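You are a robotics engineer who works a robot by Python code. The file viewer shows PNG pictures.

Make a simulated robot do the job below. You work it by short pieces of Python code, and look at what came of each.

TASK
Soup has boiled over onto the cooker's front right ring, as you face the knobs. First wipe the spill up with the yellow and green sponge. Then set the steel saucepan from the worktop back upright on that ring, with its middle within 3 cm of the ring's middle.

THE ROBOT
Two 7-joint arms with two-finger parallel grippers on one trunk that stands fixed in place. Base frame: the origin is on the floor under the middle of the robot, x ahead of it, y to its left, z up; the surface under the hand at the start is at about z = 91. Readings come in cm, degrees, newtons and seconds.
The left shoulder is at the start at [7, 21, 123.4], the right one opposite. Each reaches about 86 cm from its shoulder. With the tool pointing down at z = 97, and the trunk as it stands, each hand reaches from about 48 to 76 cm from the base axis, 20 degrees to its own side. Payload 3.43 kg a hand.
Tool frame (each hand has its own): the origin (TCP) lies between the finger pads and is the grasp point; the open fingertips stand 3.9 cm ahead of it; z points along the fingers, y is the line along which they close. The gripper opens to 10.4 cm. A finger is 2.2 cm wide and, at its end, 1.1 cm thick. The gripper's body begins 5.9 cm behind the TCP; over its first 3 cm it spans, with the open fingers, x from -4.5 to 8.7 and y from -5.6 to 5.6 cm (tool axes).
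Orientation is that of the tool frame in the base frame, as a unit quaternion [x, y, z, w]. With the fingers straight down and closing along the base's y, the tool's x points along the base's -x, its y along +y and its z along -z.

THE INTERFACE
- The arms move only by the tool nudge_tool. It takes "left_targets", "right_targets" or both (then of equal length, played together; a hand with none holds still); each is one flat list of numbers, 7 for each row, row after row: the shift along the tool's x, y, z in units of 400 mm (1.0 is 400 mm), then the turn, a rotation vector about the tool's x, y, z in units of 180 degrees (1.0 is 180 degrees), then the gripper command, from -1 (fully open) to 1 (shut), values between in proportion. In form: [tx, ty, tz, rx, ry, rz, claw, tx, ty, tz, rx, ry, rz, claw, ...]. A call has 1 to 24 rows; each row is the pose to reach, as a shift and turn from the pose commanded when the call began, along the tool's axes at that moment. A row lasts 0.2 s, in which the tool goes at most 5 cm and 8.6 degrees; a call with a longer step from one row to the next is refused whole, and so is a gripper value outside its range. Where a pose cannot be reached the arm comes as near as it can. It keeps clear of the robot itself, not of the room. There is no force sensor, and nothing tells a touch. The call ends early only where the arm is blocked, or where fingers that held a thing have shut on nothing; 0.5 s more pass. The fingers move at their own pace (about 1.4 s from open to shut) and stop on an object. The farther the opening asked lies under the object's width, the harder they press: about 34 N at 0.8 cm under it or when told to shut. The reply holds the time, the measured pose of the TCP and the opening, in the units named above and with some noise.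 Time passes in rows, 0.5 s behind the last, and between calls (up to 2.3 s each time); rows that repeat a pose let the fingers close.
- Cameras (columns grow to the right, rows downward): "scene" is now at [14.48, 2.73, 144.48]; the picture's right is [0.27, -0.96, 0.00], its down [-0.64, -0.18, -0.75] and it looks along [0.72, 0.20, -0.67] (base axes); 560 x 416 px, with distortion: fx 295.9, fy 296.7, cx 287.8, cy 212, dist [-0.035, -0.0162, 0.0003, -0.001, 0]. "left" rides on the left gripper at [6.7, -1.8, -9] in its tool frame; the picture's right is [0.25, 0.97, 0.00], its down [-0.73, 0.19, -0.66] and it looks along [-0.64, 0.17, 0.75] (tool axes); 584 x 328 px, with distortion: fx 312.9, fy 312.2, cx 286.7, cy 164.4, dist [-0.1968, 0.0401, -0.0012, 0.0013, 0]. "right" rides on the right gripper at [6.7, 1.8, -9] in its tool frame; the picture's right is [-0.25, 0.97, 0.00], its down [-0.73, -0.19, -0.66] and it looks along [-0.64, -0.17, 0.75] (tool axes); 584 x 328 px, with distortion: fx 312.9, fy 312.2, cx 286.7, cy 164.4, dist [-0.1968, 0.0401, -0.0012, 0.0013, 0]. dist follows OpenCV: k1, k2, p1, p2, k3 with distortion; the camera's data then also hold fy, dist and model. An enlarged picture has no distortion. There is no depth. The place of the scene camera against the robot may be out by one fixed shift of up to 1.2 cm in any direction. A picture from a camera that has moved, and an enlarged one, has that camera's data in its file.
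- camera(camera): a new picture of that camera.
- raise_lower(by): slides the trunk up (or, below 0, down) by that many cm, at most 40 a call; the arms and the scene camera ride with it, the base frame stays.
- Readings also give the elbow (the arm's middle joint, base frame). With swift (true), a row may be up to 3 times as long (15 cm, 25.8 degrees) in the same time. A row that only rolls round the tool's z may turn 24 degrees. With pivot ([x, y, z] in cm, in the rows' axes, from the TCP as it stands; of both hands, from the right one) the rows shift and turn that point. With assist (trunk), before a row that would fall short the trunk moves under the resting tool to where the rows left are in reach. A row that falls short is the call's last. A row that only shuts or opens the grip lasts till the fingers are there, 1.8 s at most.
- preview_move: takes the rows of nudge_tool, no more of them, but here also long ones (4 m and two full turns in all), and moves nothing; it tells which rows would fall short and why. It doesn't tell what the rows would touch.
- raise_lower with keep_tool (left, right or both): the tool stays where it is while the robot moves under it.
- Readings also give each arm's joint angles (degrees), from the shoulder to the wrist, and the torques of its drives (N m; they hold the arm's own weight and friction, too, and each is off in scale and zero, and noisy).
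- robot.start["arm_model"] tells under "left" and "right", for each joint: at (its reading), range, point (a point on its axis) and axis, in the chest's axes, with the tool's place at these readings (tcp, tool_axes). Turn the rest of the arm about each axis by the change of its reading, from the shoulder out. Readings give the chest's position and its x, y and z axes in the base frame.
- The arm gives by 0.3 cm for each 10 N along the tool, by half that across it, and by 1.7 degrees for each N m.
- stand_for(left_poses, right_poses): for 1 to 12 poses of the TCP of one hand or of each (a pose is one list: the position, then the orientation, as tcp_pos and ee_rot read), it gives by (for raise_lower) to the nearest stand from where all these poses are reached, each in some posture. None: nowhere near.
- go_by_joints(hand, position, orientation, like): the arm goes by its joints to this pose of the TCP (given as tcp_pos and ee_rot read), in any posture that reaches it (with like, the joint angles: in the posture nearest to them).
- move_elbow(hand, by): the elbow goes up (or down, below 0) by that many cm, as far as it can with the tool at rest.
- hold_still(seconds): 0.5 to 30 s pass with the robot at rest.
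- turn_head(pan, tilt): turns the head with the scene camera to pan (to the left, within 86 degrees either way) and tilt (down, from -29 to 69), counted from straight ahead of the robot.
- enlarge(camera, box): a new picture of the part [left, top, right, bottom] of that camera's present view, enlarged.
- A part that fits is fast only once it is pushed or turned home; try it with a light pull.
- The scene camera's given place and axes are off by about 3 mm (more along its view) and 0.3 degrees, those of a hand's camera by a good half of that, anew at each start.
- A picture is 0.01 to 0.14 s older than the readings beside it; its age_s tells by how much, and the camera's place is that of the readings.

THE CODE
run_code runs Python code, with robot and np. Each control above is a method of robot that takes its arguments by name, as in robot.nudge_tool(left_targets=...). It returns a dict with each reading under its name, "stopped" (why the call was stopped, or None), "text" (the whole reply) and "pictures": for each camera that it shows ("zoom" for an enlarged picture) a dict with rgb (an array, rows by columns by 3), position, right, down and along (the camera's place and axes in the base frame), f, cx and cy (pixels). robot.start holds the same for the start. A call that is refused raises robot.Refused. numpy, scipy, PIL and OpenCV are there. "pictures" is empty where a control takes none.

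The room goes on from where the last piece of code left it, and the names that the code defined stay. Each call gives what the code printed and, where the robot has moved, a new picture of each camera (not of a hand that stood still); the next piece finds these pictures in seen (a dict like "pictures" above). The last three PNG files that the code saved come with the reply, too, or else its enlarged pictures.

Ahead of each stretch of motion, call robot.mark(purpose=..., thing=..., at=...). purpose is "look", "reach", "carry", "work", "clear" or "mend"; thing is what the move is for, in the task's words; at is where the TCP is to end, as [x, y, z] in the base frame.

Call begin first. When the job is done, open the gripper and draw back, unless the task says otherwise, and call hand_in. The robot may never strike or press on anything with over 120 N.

Request:
begin()

```text
The code runs in /workdir/runs/start0.
clock: 0.0
left_tcp_pos: [47.98, 38.86, 119.36]
left_ee_rot: [0.0, 1.0, -0.001, 0.0]
left_opening: 10.41
left_joint angles: [-25.7, 146.4, 19.0, 94.6, -63.2, 46.6, 129.4]
left_joint torques: [12.33, 11.28, 6.39, -6.98, -0.06, 0.0, 0.03]
left_elbow: [22.19, 39.61, 149.13]
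right_tcp_pos: [44.57, 1.11, 123.72]
right_ee_rot: [-0.001, 1.0, 0.0, -0.001]
right_opening: 10.41
right_joint angles: [135.9, 3.3, -101.1, 88.5, -83.7, 45.9, 173.1]
right_joint torques: [15.46, 4.74, 5.02, -4.23, -0.05, -0.11, 0.08]
right_elbow: [32.38, -19.91, 148.8]
trunk travel left (down, up): [-72.9, 21.1]
chest position: [0.38, 0.08, 123.36]
chest axes: [[1.0, 0.0, -0.0037], [0.0, 1.0, -0.0016], [0.0037, 0.0016, 1.0]]
head pan, tilt: [15.6, 41.5]
at 0 s; pictures: scene, right, left
```

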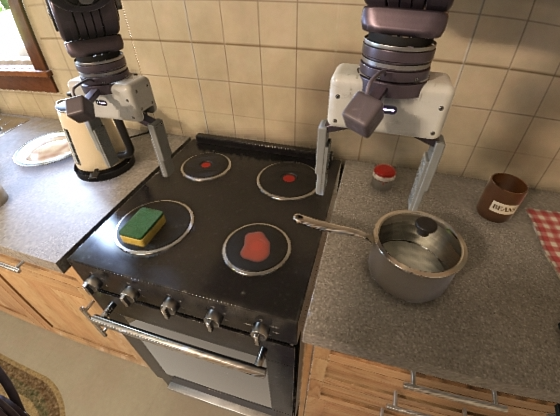

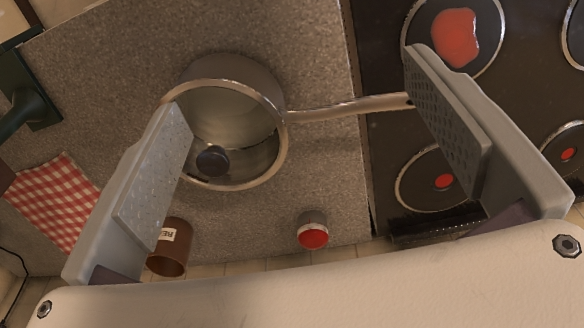

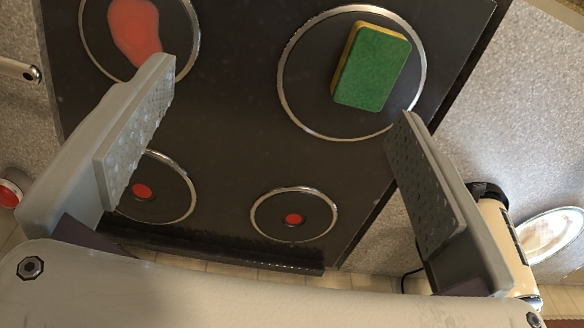

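```python
import cv2, pickle
from PIL import Image
S=robot.start
print(S.keys())
for k,v in S['pictures'].items():
    print(k,{a:b for a,b in v.items() if a!='rgb'})
print(S['arm_model'])
z1=robot.enlarge(camera='scene',box=[100,180,310,290])
z2=robot.enlarge(camera='scene',box=[280,180,480,320])
z3=robot.enlarge(camera='right',box=[140,30,440,210])
for z in (z1,z2,z3):
    print({a:(b if a!='rgb' else b.shape) for a,b in z['pictures']['zoom'].items()})
```

```text
dict_keys(['stopped', 'text', 'clock', 'left_tcp_pos', 'left_ee_rot', 'left_opening', 'left_joint angles', 'left_joint torques', 'left_elbow', 'right_tcp_pos', 'right_ee_rot', 'right_opening', 'right_joint angles', 'right_joint torques', 'right_elbow', 'trunk travel left (down, up)', 'chest position', 'chest axes', 'head pan, tilt', 'pictures', 'arm_model'])
scene {'position': array([ 14.48,   2.73, 144.48]), 'right': array([ 2.695e-01, -9.630e-01,  5.000e-04]), 'down': array([-0.6405, -0.1797, -0.7467]), 'along': array([ 0.7191,  0.2009, -0.6652]), 'f': 295.9, 'cx': 287.8, 'cy': 212.0, 'fy': 296.7, 'dist': array([-0.035 , -0.0162,  0.0003, -0.001 ,  0.    ]), 'model': 'radial', 'age_s': 0.033}
right {'position': array([ 37.81,   2.75, 132.77]), 'right': array([ 0.2515,  0.9678, -0.0013]), 'down': array([ 0.7311, -0.1892,  0.6555]), 'along': array([ 0.6341, -0.1659, -0.7552]), 'f': 312.9, 'cx': 286.7, 'cy': 164.4, 'fy': 312.2, 'dist': array([-0.1968,  0.0401, -0.0012,  0.0013,  0.    ]), 'model': 'radial', 'age_s': 0.04}
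left {'position': array([ 41.28,  36.98, 128.35]), 'right': array([-2.528e-01,  9.675e-01, -5.000e-04]), 'down': array([0.7304, 0.1911, 0.6557]), 'along': array([ 0.6346,  0.1654, -0.755 ]), 'f': 312.9, 'cx': 286.7, 'cy': 164.4, 'fy': 312.2, 'dist': array([-0.1968,  0.0401, -0.0012,  0.0013,  0.    ]), 'model': 'radial', 'age_s': 0.031}
{'left': {'at': [-25.7, 146.41, 18.96, 94.57, -63.22, 46.63, 129.43], 'range': [[-66.0, 170.0], [-23.0, 147.0], [-147.0, 147.0], [2.0, 144.0], [-84.0, 84.0], [-115.0, 115.0], [-172.0, 172.0]], 'point': [[6.55, 13.69, 0.07], [6.55, 20.76, 0.08], [10.37, 26.64, 8.1], [22.1, 39.54, 26.07], [43.48, 34.15, 21.49], [47.01, 38.41, 16.32], [47.05, 38.43, 10.82]], 'axis': [[0.0, -1.0, -0.0016], [0.9026, 0.0007, -0.4304], [-0.3586, -0.552, -0.7528], [0.0681, 0.7888, -0.6109], [-0.4317, -0.5287, -0.7308], [-0.7723, 0.6353, -0.0035], [-0.0063, -0.0022, 1.0]], 'slides': [False, False, False, False, False, False, False], 'tcp': [47.14, 38.46, -3.63], 'tool_axes': [[-1.0, 0.0002, -0.0063], [0.0001, 1.0, 0.0022], [0.0063, 0.0022, -1.0]]}, 'right': {'at': [135.95, 3.32, -101.14, 88.51, -83.68, 45.89, 173.15], 'range': [[-66.0, 170.0], [-23.0, 147.0], [-147.0, 147.0], [2.0, 144.0], [-84.0, 84.0], [-115.0, 115.0], [-172.0, 172.0]], 'point': [[6.55, -14.08, 0.03], [6.55, -21.14, 0.02], [13.92, -21.77, 7.69], [31.65, -20.27, 25.31], [38.12, 1.29, 25.87], [43.55, 0.66, 20.64], [43.58, 0.68, 15.14]], 'axis': [[0.0, -1.0, -0.0016], [0.7213, 0.0011, -0.6927], [0.6915, -0.059, 0.72], [-0.6999, 0.1918, 0.688], [0.6866, -0.0845, 0.7221], [0.1184, 0.993, 0.0036], [0.0062, 0.0029, -1.0]], 'slides': [False, False, False, False, False, False, False], 'tcp': [43.67, 0.72, 0.69], 'tool_axes': [[-1.0, -0.0009, -0.0062], [-0.0009, 1.0, 0.0029], [0.0062, 0.0029, -1.0]]}}
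{'position': array([ 14.48,   2.73, 144.48]), 'right': array([ 2.695e-01, -9.630e-01,  5.000e-04]), 'down': array([-0.6405, -0.1797, -0.7467]), 'along': array([ 0.7191,  0.2009, -0.6652]), 'f': 775.5, 'cx': 501.6, 'cy': 145.4, 'age_s': 0.033, 'rgb': (414, 560, 3)}
{'position': array([ 14.48,   2.73, 144.48]), 'right': array([ 2.695e-01, -9.630e-01,  5.000e-04]), 'down': array([-0.6405, -0.1797, -0.7467]), 'along': array([ 0.7191,  0.2009, -0.6652]), 'f': 806.1, 'cx': 21.1, 'cy': 100.4, 'age_s': 0.033, 'rgb': (414, 560, 3)}
{'position': array([ 37.81,   2.75, 132.77]), 'right': array([ 0.2515,  0.9678, -0.0013]), 'down': array([ 0.7311, -0.1892,  0.6555]), 'along': array([ 0.6341, -0.1659, -0.7552]), 'f': 523.3, 'cx': 286.0, 'cy': 246.3, 'age_s': 0.04, 'rgb': (327, 584, 3)}
at 0 s; pictures: 002_zoom.png, 003_zoom.png, 004_zoom.png
```

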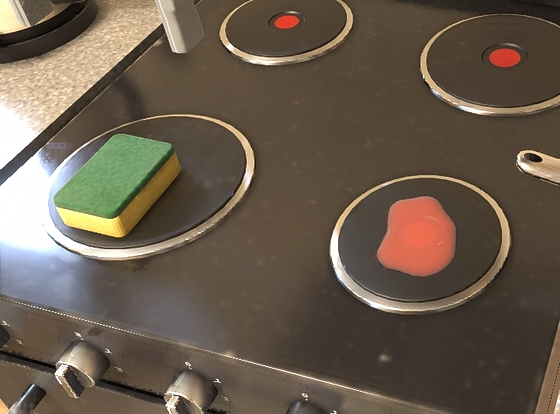

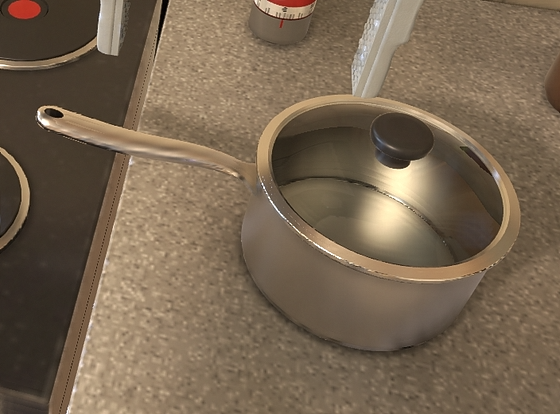

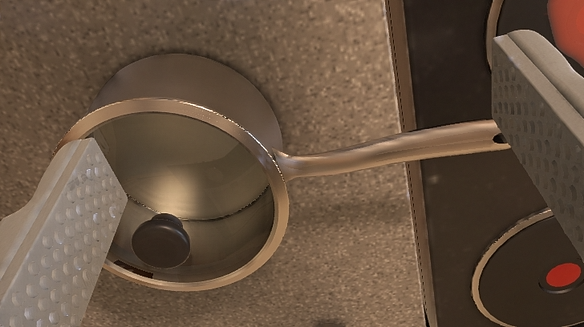

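```python
from scipy.spatial.transform import Rotation as Rot
from scipy.optimize import least_squares
def ray(c,uv):
    uv=np.array(uv,float).reshape(-1,1,2)
    K=np.array([[c['f'],0,c['cx']],[0,c.get('fy',c['f']),c['cy']],[0,0,1]])
    d=np.array(c.get('dist',np.zeros(5)),float)
    n=cv2.undistortPointsIter(uv,K,d,None,None,(3,100,1e-9)).reshape(-1,2)
    r=n[:,:1]*c['right']+n[:,1:]*c['down']+c['along']
    r/=np.linalg.norm(r,axis=1,keepdims=True)
    return r
def onz(c,uv,z):
    r=ray(c,uv); p=np.array(c['position'])
    return np.squeeze(p+r*((z-p[2])/r[:,2:3]))
def proj(c,P):
    P=np.array(P,float).reshape(-1,3)-c['position']
    Q=np.stack([P@c['right'],P@c['down'],P@c['along']],1)
    K=np.array([[c['f'],0,c['cx']],[0,c.get('fy',c['f']),c['cy']],[0,0,1]])
    d=np.array(c.get('dist',np.zeros(5)),float)
    return cv2.projectPoints(Q,np.zeros(3),np.zeros(3),K,d)[0].reshape(-1,2)
def tri(*obs):
    A=np.zeros((3,3));b=np.zeros(3);L=[]
    for c,uv in obs:
        r=ray(c,uv)[0];M=np.eye(3)-np.outer(r,r);A+=M;b+=M@c['position'];L.append((M,c['position']))
    P=np.linalg.solve(A,b)
    return P.round(2),[round(float(np.linalg.norm(M@(P-p))),2) for M,p in L]
def zoom(cam,box): return robot.enlarge(camera=cam,box=box)['pictures']['zoom']
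def save(c,name,s=2,pts=None):
    im=cv2.resize(np.array(c['rgb']).astype(np.uint8),None,fx=s,fy=s,interpolation=cv2.INTER_CUBIC)
    if pts is not None:
        for u,v in proj(c,pts):
            cv2.circle(im,(int(round((u+.5)*s-.5)),int(round((v+.5)*s-.5))),2,(0,255,255),-1)
    Image.fromarray(im).save(name)
Z1,Z2,Z3=[z['pictures']['zoom'] for z in (z1,z2,z3)]
P0=S['pictures']
sA=zoom('scene',[108,190,202,260])
lA=zoom('left',[260,0,460,145])
lB=zoom('left',[60,0,230,100])
save(sA,'a.png');save(lA,'b.png');save(lB,'c.png')
```

```text
at 0 s; pictures: a.png, b.png, c.png
```

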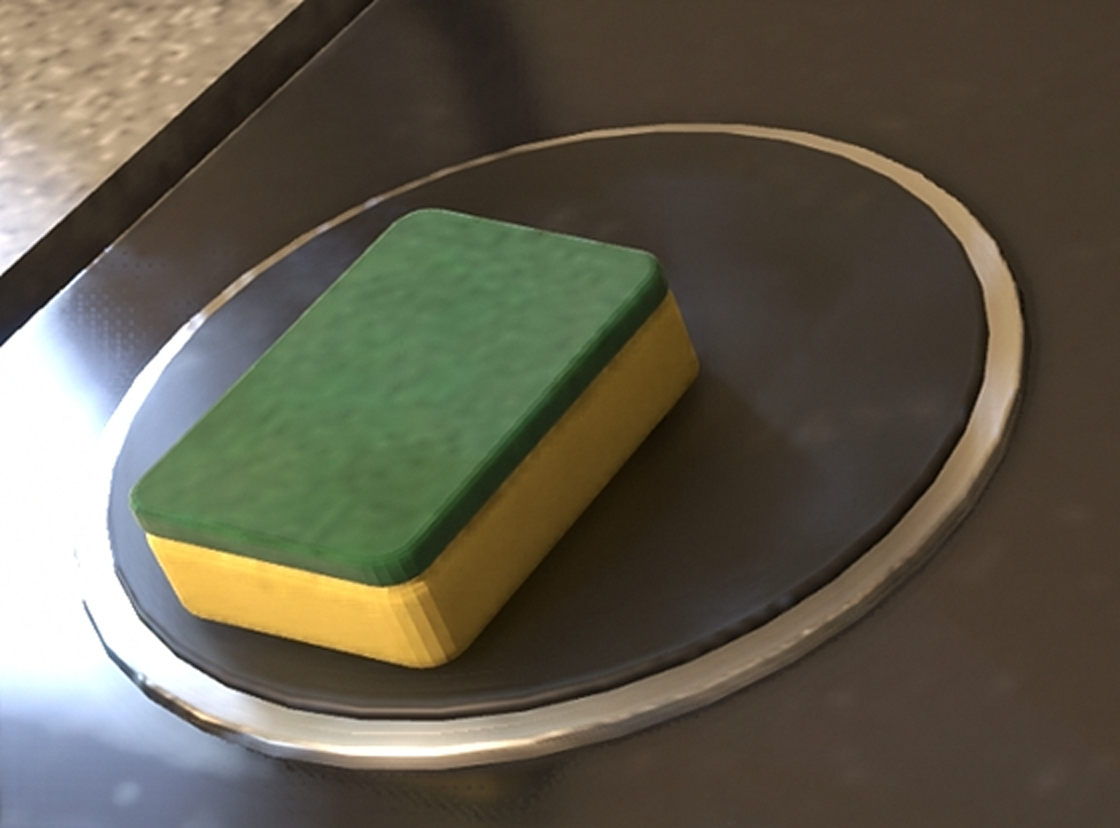

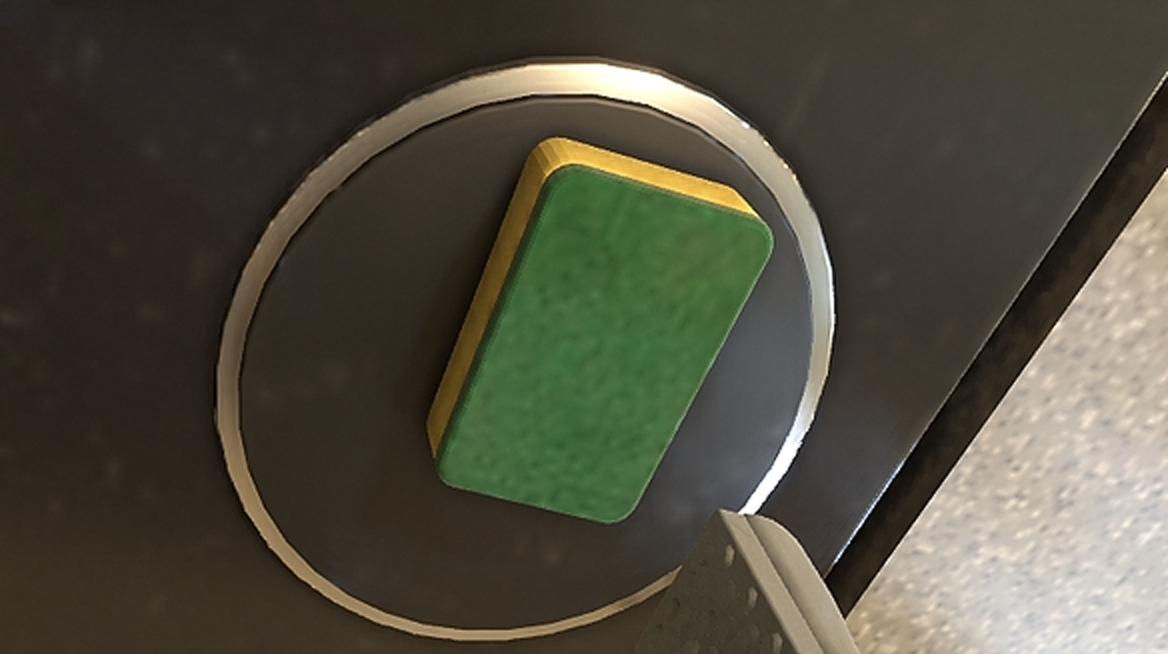

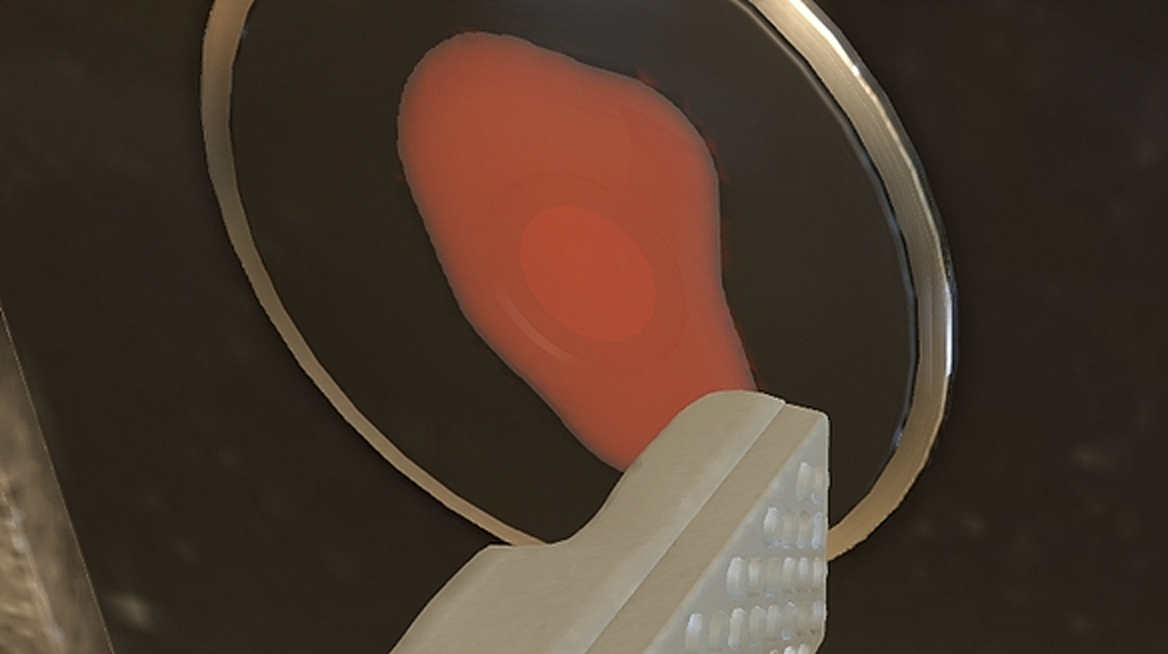

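```python
sB=zoom('scene',[210,213,304,283])
rB=zoom('right',[390,0,520,90])
rC=zoom('right',[380,120,584,235])
save(sB,'a.png');save(rB,'b.png');save(rC,'c.png')
def h(u,v): return ((u+.5)/2-.5,(v+.5)/2-.5)
def redblobs(c):
    im=np.array(c['rgb']).astype(int)
    m=((im[...,0]>120)&(im[...,0]>1.8*im[...,1])).astype(np.uint8)
    n,l,st,ce=cv2.connectedComponentsWithStats(m)
    return [(ce[i].round(1),st[i,4]) for i in range(1,n) if st[i,4]>15]
for k in P0: print(k,redblobs(P0[k])[:12])
```

```text
scene [(array([205.6, 164.5]), np.int32(25)), (array([379.7, 170.6]), np.int32(49)), (array([288.4, 178.1]), np.int32(37)), (array([550.4, 223.8]), np.int32(106)), (array([556.9, 215.7]), np.int32(19)), (array([538.3, 220.4]), np.int32(29)), (array([546.3, 239. ]), np.int32(117)), (array([255.5, 246.6]), np.int32(541)), (array([556.7, 239.7]), np.int32(32)), (array([556.2, 258.6]), np.int32(38))]
right [(array([456.3,  35.5]), np.int32(1744)), (array([567.1, 153.1]), np.int32(66)), (array([ 62. , 179.6]), np.int32(25)), (array([ 80.6, 178.9]), np.int32(18)), (array([443.5, 180.4]), np.int32(99)), (array([ 75.3, 209.2]), np.int32(884)), (array([ 53.9, 195.6]), np.int32(18)), (array([321.3, 236. ]), np.int32(53))]
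left [(array([134.4,  28.5]), np.int32(2381)), (array([141.7, 190.5]), np.int32(166)), (array([  7. , 195.5]), np.int32(120)), (array([293.3, 218.3]), np.int32(104))]
at 0 s; pictures: a.png, b.png, c.png
```

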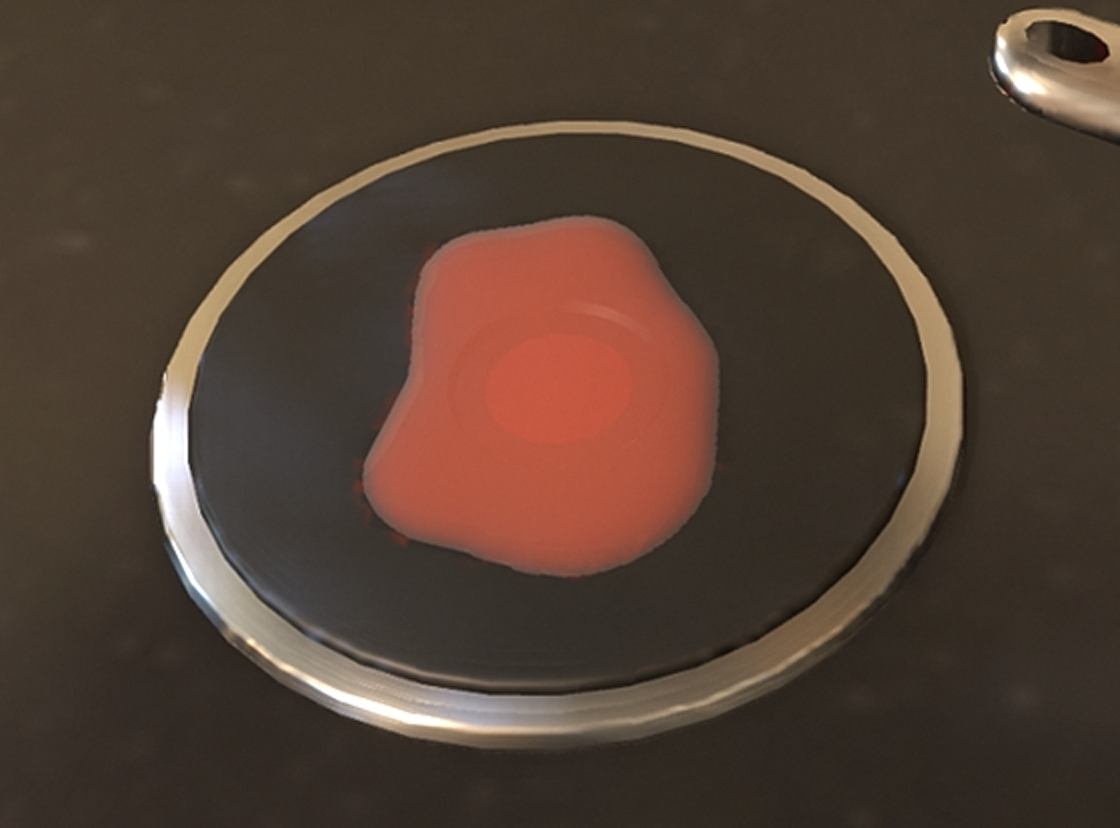

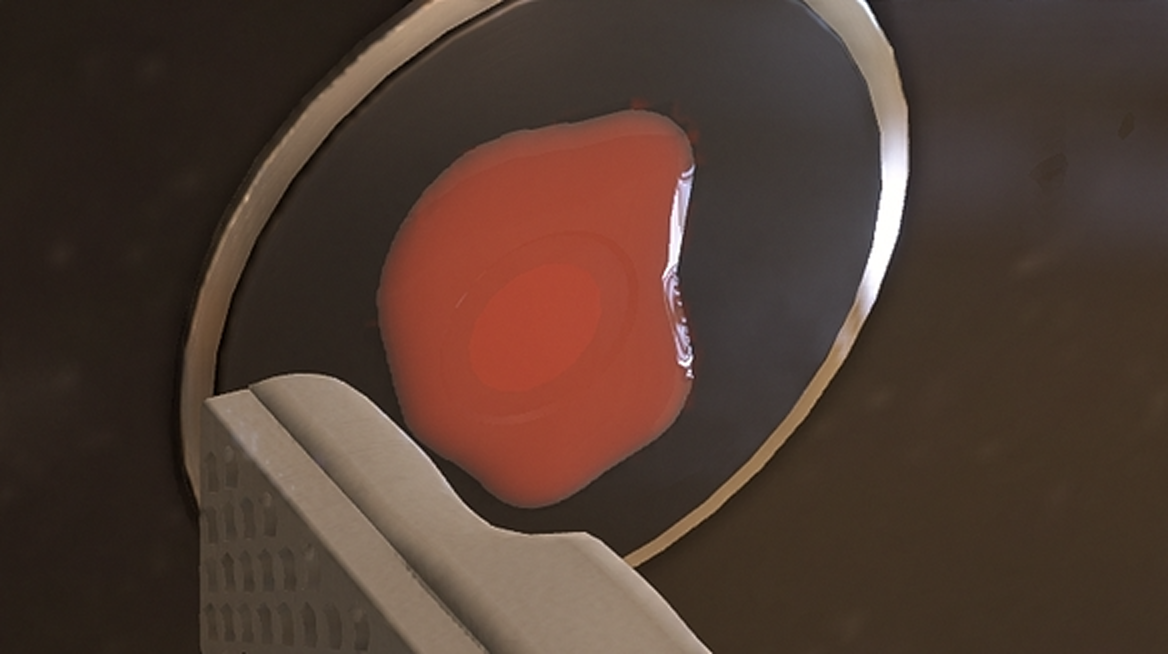

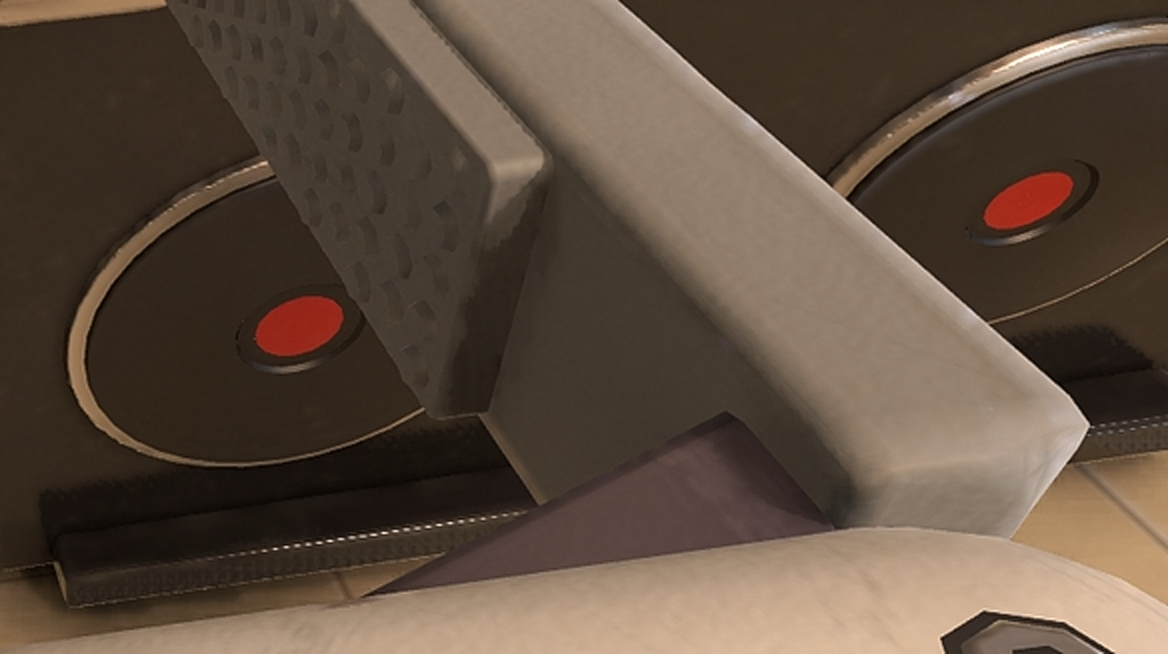

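```python
FR=[(lB,h(588,273)),(rB,h(535,327)),(sB,h(559,388))]
BR=[(P0['left'],(141.7,190.5)),(rC,h(299,325)),(Z1,(504,57))]
BL=[(P0['left'],(293.3,218.3)),(rC,h(1028,201)),(Z1,(287,21.5))]
for o in (FR,BR,BL):
    P,e=tri(*o[:2]); print('hands',P,e,'all',tri(*o))
    c,uv=o[2]; r=ray(c,uv)[0]; d=P-c['position']; print('  scene off',(d-r*(d@r)).round(2))
# sponge top edges
def line_int(a,b,c,d):
    l1=np.cross([*a,1],[*b,1]);l2=np.cross([*c,1],[*d,1]);p=np.cross(l1,l2);return p[:2]/p[2]
se=[((140,484),(400,218)),((445,210),(645,251)),((650,278),(412,538)),((365,556),(145,512))] # left, far, right, near
le=[((768,256),(632,512)),((605,522),(452,487)),((442,465),(552,186)),((585,170),(758,221))]
for i in range(4):
    a=line_int(*se[i],*se[(i+1)%4]);b=line_int(*le[i],*le[(i+1)%4])
    print(tri((sA,h(*a)),(lA,h(*b))))
sH=zoom('scene',[285,190,385,264])
rH=zoom('right',[275,65,425,150])
lH=zoom('left',[0,40,100,100])
save(sH,'a.png');save(rH,'b.png');save(lH,'c.png')
```

```text
hands [55.98 21.98 91.94] [0.2, 0.2] all (array([56.03, 21.95, 92.77]), [0.32, 0.64, 0.77])
  scene off [-1.   -0.12 -0.87]
hands [83.92 21.94 91.89] [0.23, 0.23] all (array([83.81, 21.95, 92.6 ]), [0.28, 0.72, 0.94])
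  scene off [-0.83 -0.14 -1.19]
hands [83.91 49.36 91.91] [0.23, 0.23] all (array([83.68, 49.05, 92.73]), [0.29, 0.71, 0.93])
  scene off [-0.84 -0.05 -1.19]
(array([57.12, 52.01, 97.46]), [0.33, 0.33])
(array([57.49, 46.31, 96.95]), [0.37, 0.37])
(array([48.25, 46.09, 97.4 ]), [0.3, 0.3])
(array([48.22, 52.09, 97.31]), [0.23, 0.23])
at 0 s; pictures: a.png, b.png, c.png
```

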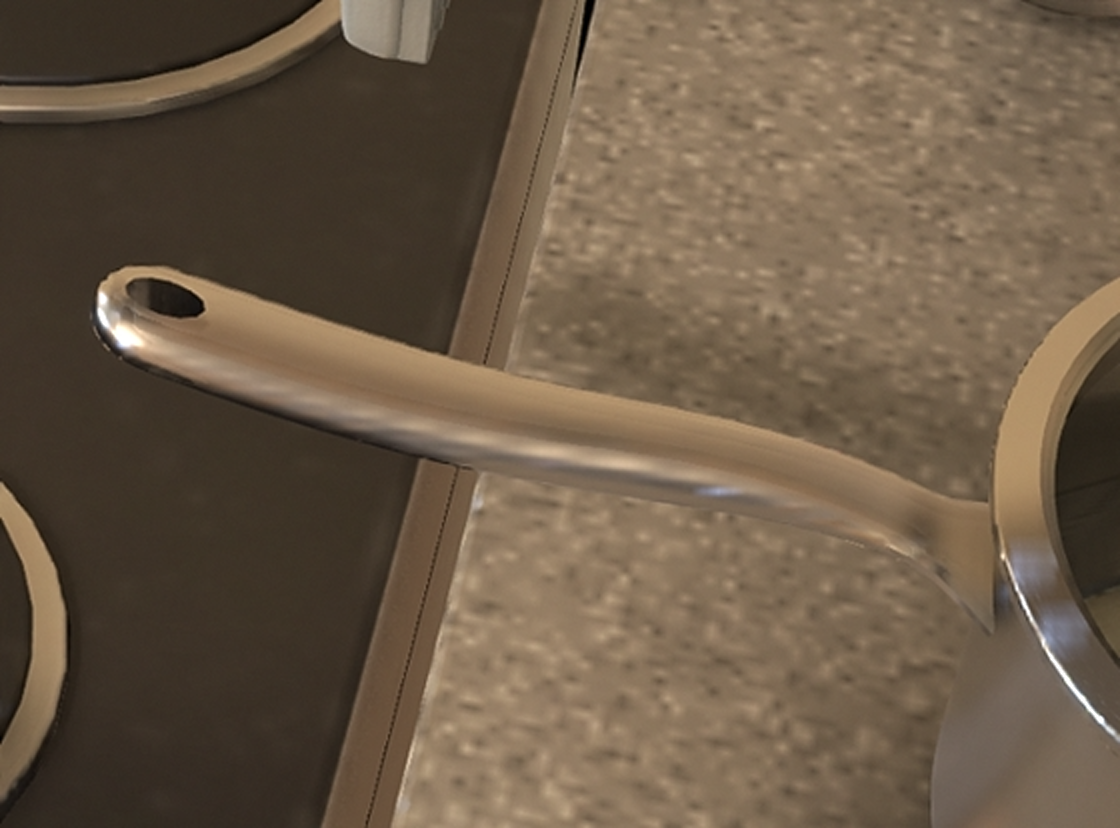

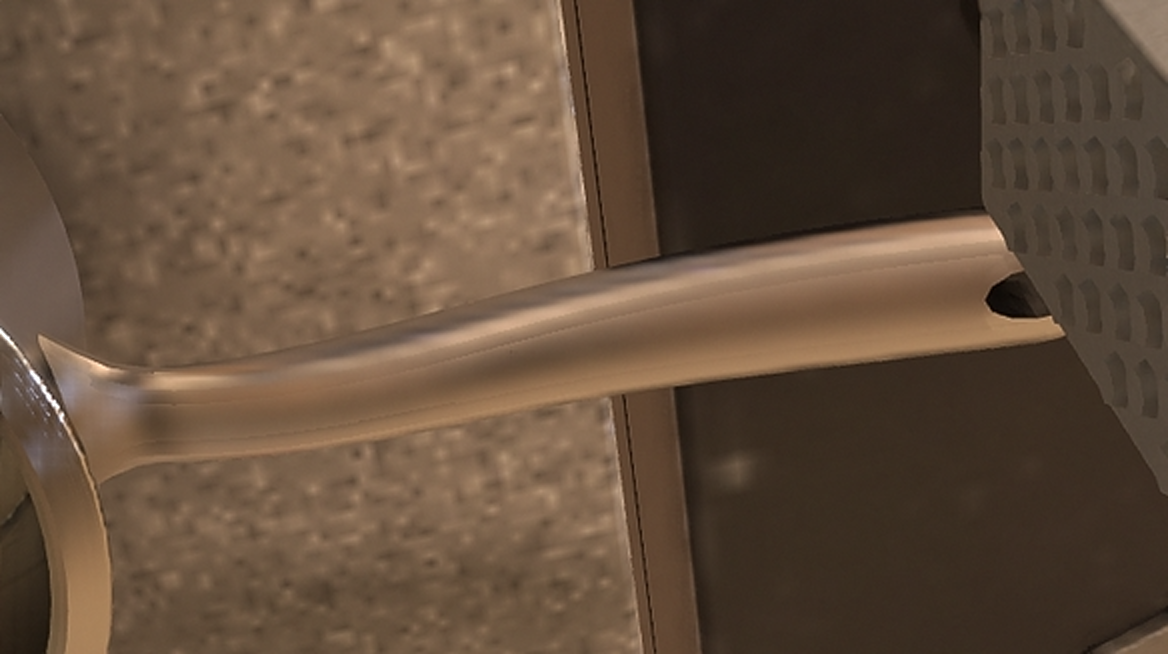

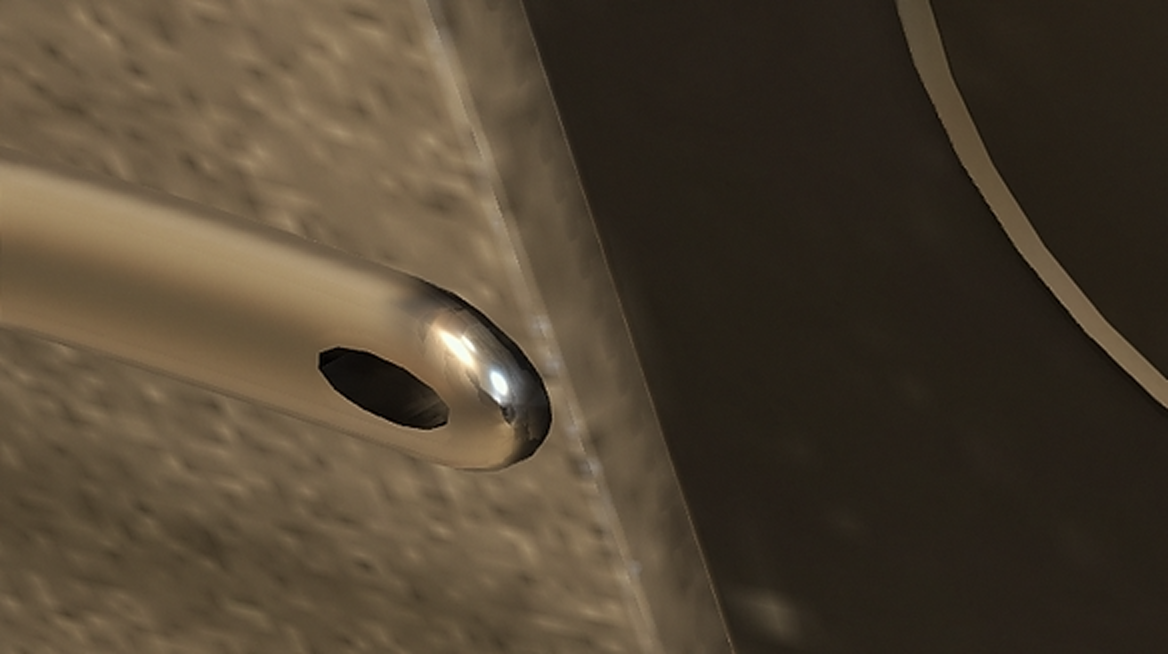

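```python
def tool(S,hand): return np.array(S[hand+'_tcp_pos']),Rot.from_quat(S[hand+'_ee_rot'])
tips=np.array([[sx*1.1,sy*5.2,3.9] for sy in(1,-1) for sx in(1,-1)])
pr,Rr=tool(S,'right');pl,Rl=tool(S,'left')
fR=zoom('scene',[305,140,435,230]);fL=zoom('scene',[85,130,179,200])
save(fR,'a.png',pts=pr+Rr.apply(tips));save(fL,'b.png',pts=pl+Rl.apply(tips))
sP=zoom('scene',[350,200,490,310]);save(sP,'c.png')
print(proj(lB,pl+Rl.apply(tips))*2,proj(lA,pl+Rl.apply(tips))*2,proj(rB,pr+Rr.apply(tips))*2,proj(Z3,pr+Rr.apply(tips)))
```

```text
[[1969.76324293  655.65102387]
 [1865.90910106  838.07270776]
 [ 842.85944617  375.91068355]
 [ 837.63603505  608.40542988]] [[ 713.04023126  476.15763541]
 [ 629.99507438  622.02795973]
 [-188.0687751   252.46814139]
 [-192.24558489  438.37851852]] [[  182.5253609    406.57798984]
 [  185.28300511   660.73994576]
 [-1051.99119322   713.78056632]
 [ -941.03193714   913.15390732]] [[486.00658922  39.8691795 ]
 [486.87091314 119.53074606]
 [ 99.07408277 136.15518109]
 [133.8518611  198.6444416 ]]
at 0 s; pictures: a.png, b.png, c.png
```

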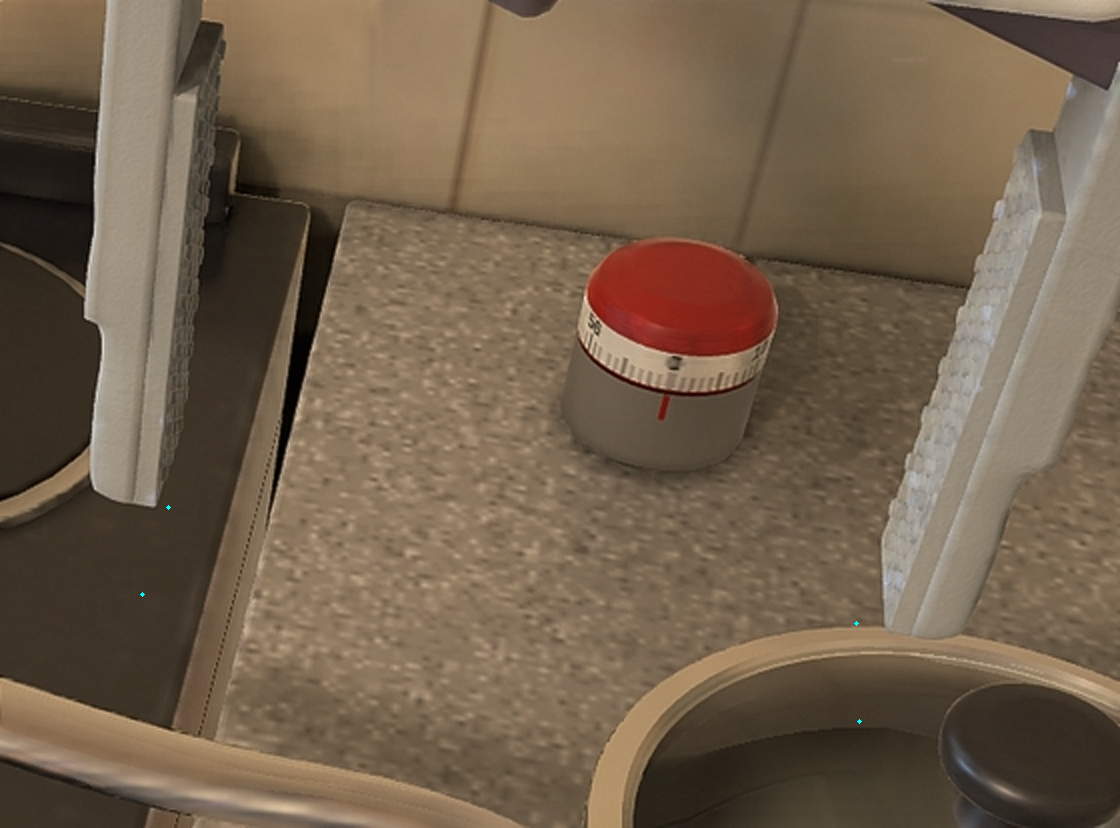

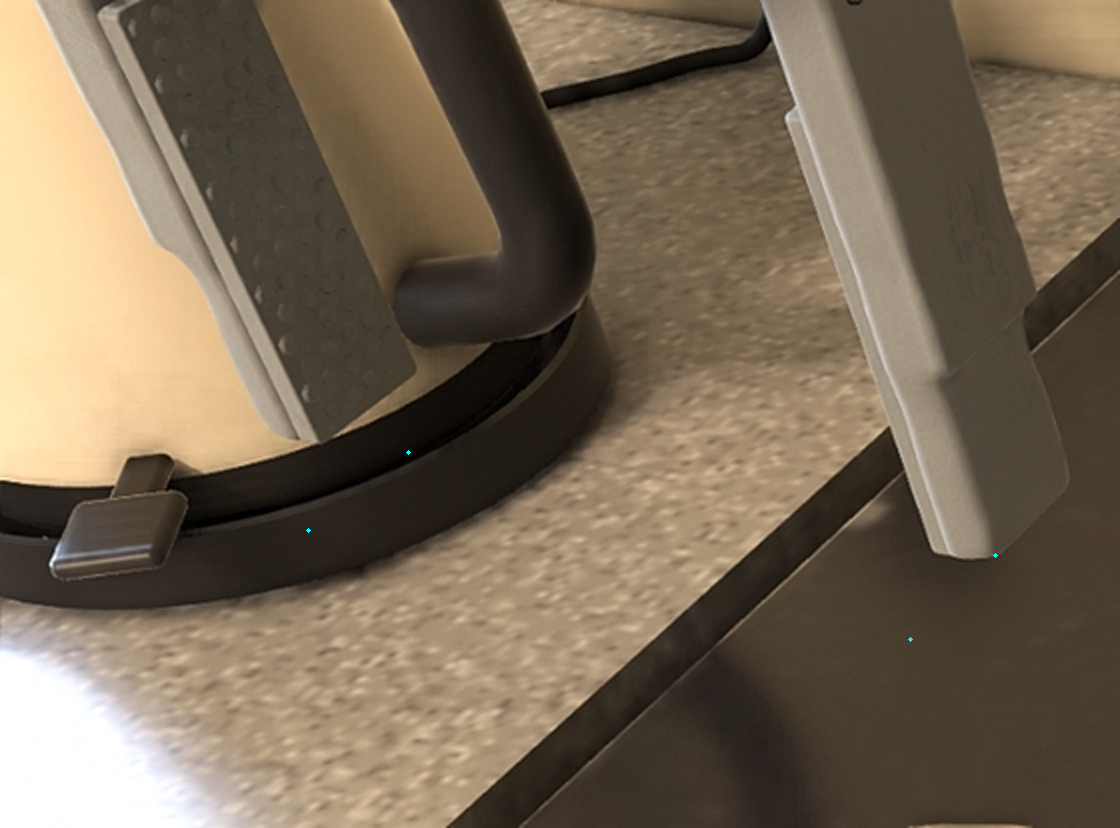

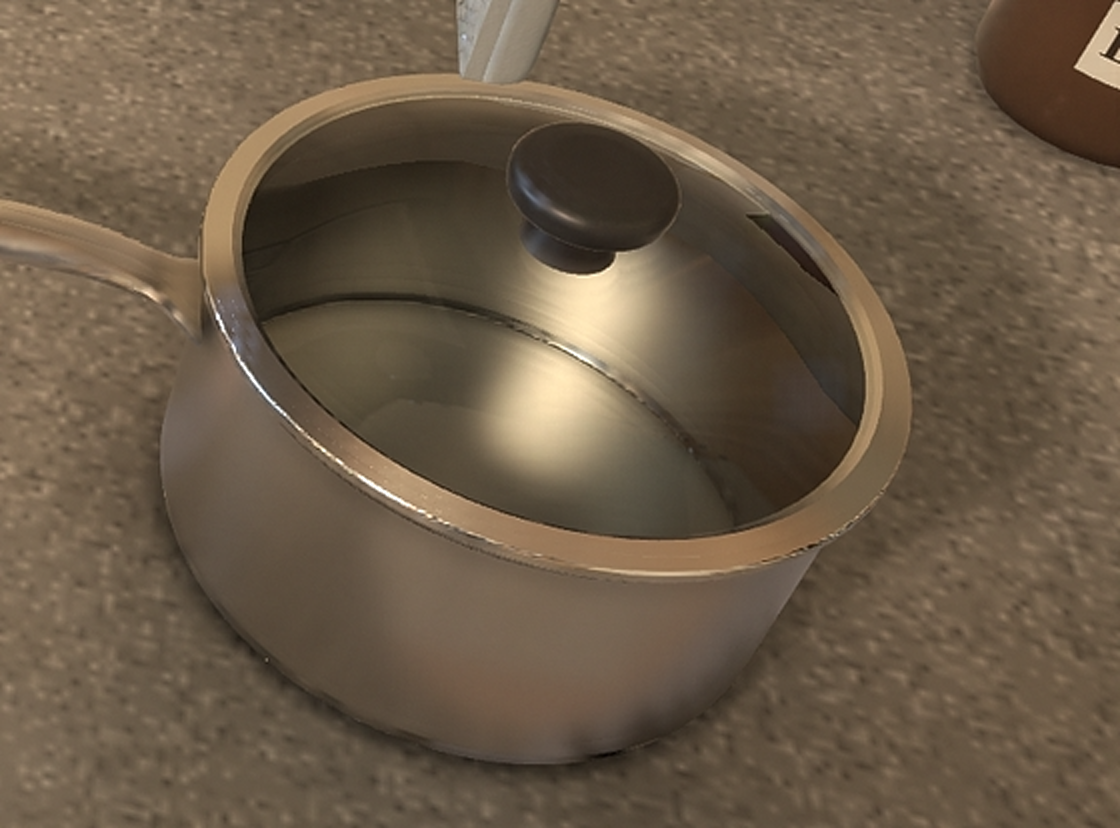

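```python
CAMS=['scene','left','right']
def corr(c,x,name):
    c=dict(c); A=np.stack([c['right'],c['down'],c['along']],1)
    U,_,Vt=np.linalg.svd(A);A=U@Vt
    c['position']=np.array(c['position'])+(x[:3] if name=='scene' else A@x[:3])
    A=A@Rot.from_rotvec(np.radians(x[3:6])).as_matrix()
    c['right'],c['down'],c['along']=A.T
    return c
pts=[[('left',)+FR[0],('right',)+FR[1],('scene',)+FR[2]],
     [('left',)+BR[0],('right',)+BR[1],('scene',)+BR[2]],
     [('left',)+BL[0],('right',)+BL[1],('scene',)+BL[2]],
     [('left',lH,h(319,358)),('right',rH,h(985,299)),('scene',sH,h(204,308))],
     [('left',lH,h(383,388)),('scene',sH,h(165,298))],
     [('right',rH,h(39,335)),('scene',sH,h(992,634))]]
for i in range(4):
    a=line_int(*se[i],*se[(i+1)%4]);b=line_int(*le[i],*le[(i+1)%4])
    pts.append([('scene',sA,h(*a)),('left',lA,h(*b))])
ft=[('scene',fR,'right',1,1,h(156,506)),('scene',fR,'right',1,-1,h(887,628)),('scene',fR,'right',-1,-1,h(881,540)),
    ('scene',fL,'left',1,1,h(318,443)),('scene',fL,'left',-1,1,h(416,370)),('scene',fL,'left',1,-1,h(932,551)),
    ('left',lB,'left',1,-1,h(828,415)),('left',lA,'left',1,1,h(720,510)),
    ('right',rB,'right',1,1,h(205,400)),('right',Z3,'right',1,-1,(93,138)),('right',Z3,'right',-1,-1,(128,198))]
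def res(x):
    X={n:x[6*i:6*i+6] for i,n in enumerate(CAMS)};g=x[18:21];r=[]
    for j,o in enumerate(pts):
        P=x[21+3*j:24+3*j]
        for n,c,uv in o: r+=list((proj(corr(c,X[n],n),P)[0]-uv)/c['f']/0.0015)
    for n,c,hd,sx,sy,uv in ft:
        p,R=tool(S,hd); r+=list((proj(corr(c,X[n],n),p+R.apply(g*[sx,sy,1]))[0]-uv)/c['f']/0.002)
    for n in CAMS:
        r+=list(X[n][:3]/(0.8 if n=='scene' else 0.15))+list(X[n][3:]/(0.3 if n=='scene' else 0.2))
    r+=list((g-[1.1,5.25,3.9])/[0.1,0.1,0.05])
    return np.array(r)
x0=np.concatenate([np.zeros(18),[1.1,5.2,3.9]]+[tri(*[o[1:] for o in p])[0] for p in pts])
sol=least_squares(res,x0);x=sol.x
np.set_printoptions(precision=2,suppress=True,linewidth=150)
print(x[:18].reshape(3,6),x[18:21]);print(x[21:].reshape(-1,3));print(sol.cost,len(sol.fun),sol.fun)
print(np.sqrt(np.diag(np.linalg.inv(sol.jac.T@sol.jac)))[21:].reshape(-1,3))
CX={n:x[6*i:6*i+6] for i,n in enumerate(CAMS)}
def C(c,n): return corr(c,CX[n],n)
```

```text
[[-0.8   0.11 -0.76 -0.27  0.06  0.1 ]
 [ 0.01 -0.28 -0.01  0.07 -0.   -0.05]
 [-0.03  0.02  0.12 -0.01  0.17  0.08]] [1.06 5.31 3.87]
[[ 55.83  21.99  92.03]
 [ 83.66  21.95  91.97]
 [ 83.67  49.28  91.99]
 [ 58.81  11.94 100.8 ]
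 [ 58.89  12.71 100.94]
 [ 57.41  -3.43  97.68]
 [ 57.59  53.12  95.23]
 [ 57.69  46.9   95.15]
 [ 48.12  46.69  95.59]
 [ 48.22  53.12  95.21]]
7.502707583652211 91 [ 0.12 -0.25  0.12  0.19  0.3  -0.11  0.04 -0.24  0.29  0.39  0.3   0.38 -0.08  0.29  0.02 -0.05 -0.07  0.41 -0.15  0.62  0.03 -0.72  0.27  0.27
  0.18 -0.39  0.42 -0.89 -0.04  0.02 -0.07  0.   -0.08  0.05 -0.04  0.03  0.21 -0.17  0.11 -0.1  -0.31  0.14 -0.15  0.08 -0.41  0.11 -0.2   0.07
 -0.53  0.1  -0.27  0.41  0.09 -0.08  0.06 -0.13 -0.32 -0.07  0.61 -0.2  -0.04 -0.03  0.15 -0.41 -0.29  0.39  0.41 -0.41 -0.31  0.16 -1.01  0.14
 -0.96 -0.91  0.21  0.35  0.07 -1.88 -0.04  0.35 -0.01 -0.25 -0.22  0.11  0.83 -0.03  0.84  0.41 -0.42  0.64 -0.65]
[[0.11 0.07 0.17]
 [0.28 0.1  0.25]
 [0.36 0.22 0.31]
 [0.11 0.06 0.14]
 [0.12 0.09 0.15]
 [0.28 0.11 0.43]
 [0.22 0.23 0.36]
 [0.18 0.15 0.3 ]
 [0.1  0.12 0.25]
 [0.11 0.18 0.29]]
at 0 s; pictures: none, as the robot has not moved
```

```python
def H(L): return np.array([h(*p) for p in L])
def fitcirc(views,x0,zfix=None):
    def r(x):
        z=x[3] if zfix is None else zfix
        return np.concatenate([np.linalg.norm(np.atleast_2d(onz(c,uv,z))[:,:2]-x[:2],axis=1)-x[2] for c,uv in views])
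    s=least_squares(r,x0);return s.x,np.abs(s.fun).max()
rimS=H([(200,250),(215,185),(290,108),(430,73),(600,101),(750,178),(860,280),(911,400),(880,498),(780,562),(660,577),(500,548),(350,472),(240,360)])
rimR=np.array([(100,108),(150,97),(200,106),(250,132),(280,172),(289,210),(275,252),(240,280),(190,291),(140,284),(105,270),(65,137)])
print('rim',fitcirc([(C(sP,'scene'),rimS),(C(Z3,'right'),rimR)],[58,-12,9,100]))
baseS=H([(175,535),(220,615),(300,688),(400,740),(520,765),(620,755),(690,720)])
baseR=np.array([(115,75),(150,57),(185,53),(230,66),(262,92),(280,125)])
print('base',fitcirc([(C(sP,'scene'),baseS),(C(Z3,'right'),baseR)],[58,-12,9,91]),fitcirc([(C(sP,'scene'),baseS),(C(Z3,'right'),baseR)],[58,-12,9],91.3))
print('knob',tri((C(sP,'scene'),h(595,175)),(C(Z3,'right'),(160,245))))
plS=H([(188,440),(205,350),(300,228),(450,153),(590,133),(750,163),(880,255),(928,380),(900,492),(800,602),(650,668),(530,680),(380,655),(260,580)])
plL=H([(232,110),(245,25),(255,240),(340,390),(480,510),(915,350),(895,450),(900,235),(830,100),(760,20)])
plR=H([(217,380),(245,270),(320,155),(420,55),(850,55),(880,150),(860,285),(790,410),(680,520)])
print('plate',fitcirc([(C(sB,'scene'),plS),(C(lB,'left'),plL),(C(rB,'right'),plR)],[56,22,7,92]))
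pS=H([(107,510),(135,410),(210,320),(380,205),(530,152),(700,133),(850,160),(950,230),(987,330),(955,445),(850,560),(680,660),(450,708),(260,683),(150,615)])
pL=H([(240,390),(262,280),(335,190),(450,120),(570,98),(690,125),(780,205),(812,320),(790,425),(650,580),(490,630),(370,595),(280,510)])
print('plate left',fitcirc([(C(sA,'scene'),pS),(C(lA,'left'),pL)],[56,49,9,92]))
sp=H([(362,480),(385,420),(410,370),(415,290),(440,245),(520,222),(595,215),(640,240),(680,300),(718,360),(716,470),(690,520),(640,560),(570,577),(480,557),(400,540)])
SP=onz(C(sB,'scene'),sp,92.2);print(SP.min(0),SP.max(0))
for c,e in((C(sA,'scene'),se),(C(lA,'left'),le)):
    q=np.array([onz(c,h(*line_int(*e[i],*e[(i+1)%4])),95.25) for i in range(4)]);print(q,q.mean(0))
print('sponge bottom',onz(C(sA,'scene'),H([(200,617),(400,664),(470,645),(690,388)]),92.15),onz(C(lA,'left'),H([(570,139),(725,185),(528,160),(428,410)]),92.15))
# handle centre line, on the vertical plane through pan centre and hole
def onplane(c,uv,p,n):
    r=ray(c,uv);o=c['position'];return o+r*(((p-o)@n)/(r@n))[:,None]
```

```text
rim (array([ 59.2 , -11.88,   9.06, 100.28]), np.float64(0.24984199997271972))
base (array([ 59.16, -11.82,   8.47,  90.9 ]), np.float64(0.11874532588355713)) (array([ 58.93, -11.73,   8.45]), np.float64(0.14607051086238165))
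knob (array([ 58.59, -11.63, 105.37]), [0.05, 0.05])
plate (array([55.89, 21.98,  7.17, 92.01]), np.float64(0.09681926583064726))
plate left (array([55.81, 49.42,  8.87, 92.05]), np.float64(0.3369139392812386))
[51.31 18.35 92.2 ] [60.32 25.64 92.2 ]
[[57.58 53.09 95.25]
 [57.57 46.82 95.25]
 [48.39 46.99 95.25]
 [48.22 53.05 95.25]] [52.94 49.99 95.25]
[[57.58 53.11 95.25]
 [57.65 46.87 95.25]
 [48.19 46.8  95.25]
 [48.21 53.11 95.25]] [52.91 49.97 95.25]
sponge bottom [[48.26 52.55 92.15]
 [48.25 47.88 92.15]
 [49.06 46.85 92.15]
 [56.74 46.78 92.15]] [[48.22 47.71 92.15]
 [48.23 52.43 92.15]
 [49.02 46.81 92.15]
 [56.8  46.69 92.15]]
at 0 s; pictures: none, as the robot has not moved
```

```python
pc=np.array([59.12,-11.85,100.]);hole=np.array([58.87,12.7,100.]);dv=(hole-pc)/np.linalg.norm(hole-pc);nv=np.array([dv[1],-dv[0],0])
# four silhouettes -> section ellipse at each y
sil=[(C(sH,'scene'),H([(165,267),(300,312),(450,357),(600,393),(700,414),(800,441),(880,471),(940,498)]),+1),
     (C(sH,'scene'),H([(130,365),(250,411),(400,454),(500,473),(650,497),(780,524),(880,548),(940,585)]),-1),
     (C(rH,'right'),H([(1060,338),(900,358),(750,377),(610,397),(480,420),(350,444),(240,457),(140,466)]),+1),
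     (C(rH,'right'),H([(985,208),(850,222),(720,245),(600,269),(480,298),(350,335),(240,359),(140,367)]),-1)]
for y in [-1,0,1,2,3,4,6,8,10,11]:
    rows=[]
    for c,uv,sg in sil:
        Q=onplane(c,uv,pc,nv);o=np.argsort(Q[:,1]);z=np.interp(y,Q[o,1],Q[o,2]);rows.append(z)
    print(y,np.round(rows,2),'centre',round((rows[0]+rows[1])/2,2),round((rows[2]+rows[3])/2,2),'width seen',round((rows[0]-rows[1])*.716,2),round((rows[2]-rows[3])*.54,2))
print('tip',onplane(C(sH,'scene'),H([(93,312)]),pc,nv))
AM=S['arm_model'];CH=np.array(S['chest position']);CA=np.array(S['chest axes']).T
def fk(q,hand='left',ch=None):
    m=AM[hand];R=np.eye(3);t=np.zeros(3);P=[]
    for i in range(7):
        p=np.array(m['point'][i]);a=np.array(m['axis'][i]);a=a/np.linalg.norm(a)
        P.append(R@p+t)
        Ri=Rot.from_rotvec(a*np.radians(q[i]-m['at'][i])).as_matrix()
        t=R@(p-Ri@p)+t;R=R@Ri
    ch=CH if ch is None else ch
    return ch+CA@(R@m['tcp']+t),Rot.from_matrix(CA@R@np.array(m['tool_axes']).T),ch+np.array(P)@CA.T
RD=Rot.from_quat([0,1,0,0])
def ori(yaw,lean=0): return Rot.from_euler('x',-lean,degrees=True)*Rot.from_euler('z',yaw,degrees=True)*RD
def ik(p,R,q0,hand='left',w=0.003):
    rg=np.array(AM[hand]['range'])
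    def r(q):
        a,b,_=fk(q,hand);return np.concatenate([a-p,(b*R.inv()).as_rotvec()*30,w*(q-q0)])
    s=least_squares(r,np.clip(q0,rg[:,0]+.01,rg[:,1]-.01),bounds=(rg[:,0],rg[:,1]),max_nfev=60)
    return s.x,np.linalg.norm(s.fun[:6])
print(ori(90,50).as_matrix())
rng=np.random.default_rng(0);rg=np.array(AM['left']['range'])
for nm,p,R in [('sponge',[52.9,50,97],ori(0)),('wipe',[56,22,97],ori(0)),('pan',[59,2,99.5],ori(90,50)),('set',[55.8,35.8,100.6],ori(90,50))]:
    print(nm)
    for k in range(7):
        q0=np.array(S['left_joint angles']) if k==0 else rng.uniform(rg[:,0],rg[:,1])
        q,e=ik(np.array(p),R,q0)
        if e<0.1 or k==0: print('  ',k,q.round(0),round(e,2),fk(q)[2][3].round(0))
```

```text
-1 [ 99.69  97.74 100.29  97.07] centre 98.72 98.68 width seen 1.4 1.74
0 [ 99.96  97.81 100.51  97.33] centre 98.89 98.92 width seen 1.53 1.72
1 [100.16  97.87 100.7   97.36] centre 99.02 99.03 width seen 1.64 1.8
2 [100.28  97.9  100.84  97.38] centre 99.09 99.11 width seen 1.7 1.87
3 [100.36  97.93 100.91  97.28] centre 99.15 99.1 width seen 1.74 1.96
4 [100.4   97.9  100.99  97.19] centre 99.15 99.09 width seen 1.79 2.05
6 [100.54  97.83 101.16  97.14] centre 99.19 99.15 width seen 1.94 2.17
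8 [100.76  97.84 101.45  97.24] centre 99.3 99.35 width seen 2.09 2.28
10 [101.08  98.12 101.81  97.44] centre 99.6 99.62 width seen 2.12 2.36
11 [101.28  98.26 101.99  97.6 ] centre 99.77 99.79 width seen 2.16 2.37
tip [[ 58.86  14.16 100.13]]
[[-0.   -1.   -0.  ]
 [-0.64  0.   -0.77]
 [ 0.77 -0.   -0.64]]
sponge
   0 [-59. 138.  15.  73. -43.  35. 121.] 0.0 [ 31.  44. 135.]
   3 [ 105.   13.  119.   67.   65.   26. -172.] 0.0 [ 40.  31. 131.]
   4 [-57. 142.   3.  76. -29.  38. 130.] 0.0 [ 32.  42. 136.]
wipe
   0 [-66. 147.  50.  96. -58.  16. 152.] 3.39 [ 36.  38. 134.]
pan
   0 [-66. 147.  53.  58. -84.  81. 172.] 29.33 [ 36.  38. 134.]
   6 [  67.   22.  -49.   68.  -79.    8. -142.] 0.01 [ 39.  32. 112.]
set
   0 [-66. 137.  35.  51. -79.  84. 172.] 9.88 [ 33.  44. 132.]
at 0 s; pictures: none, as the robot has not moved
```

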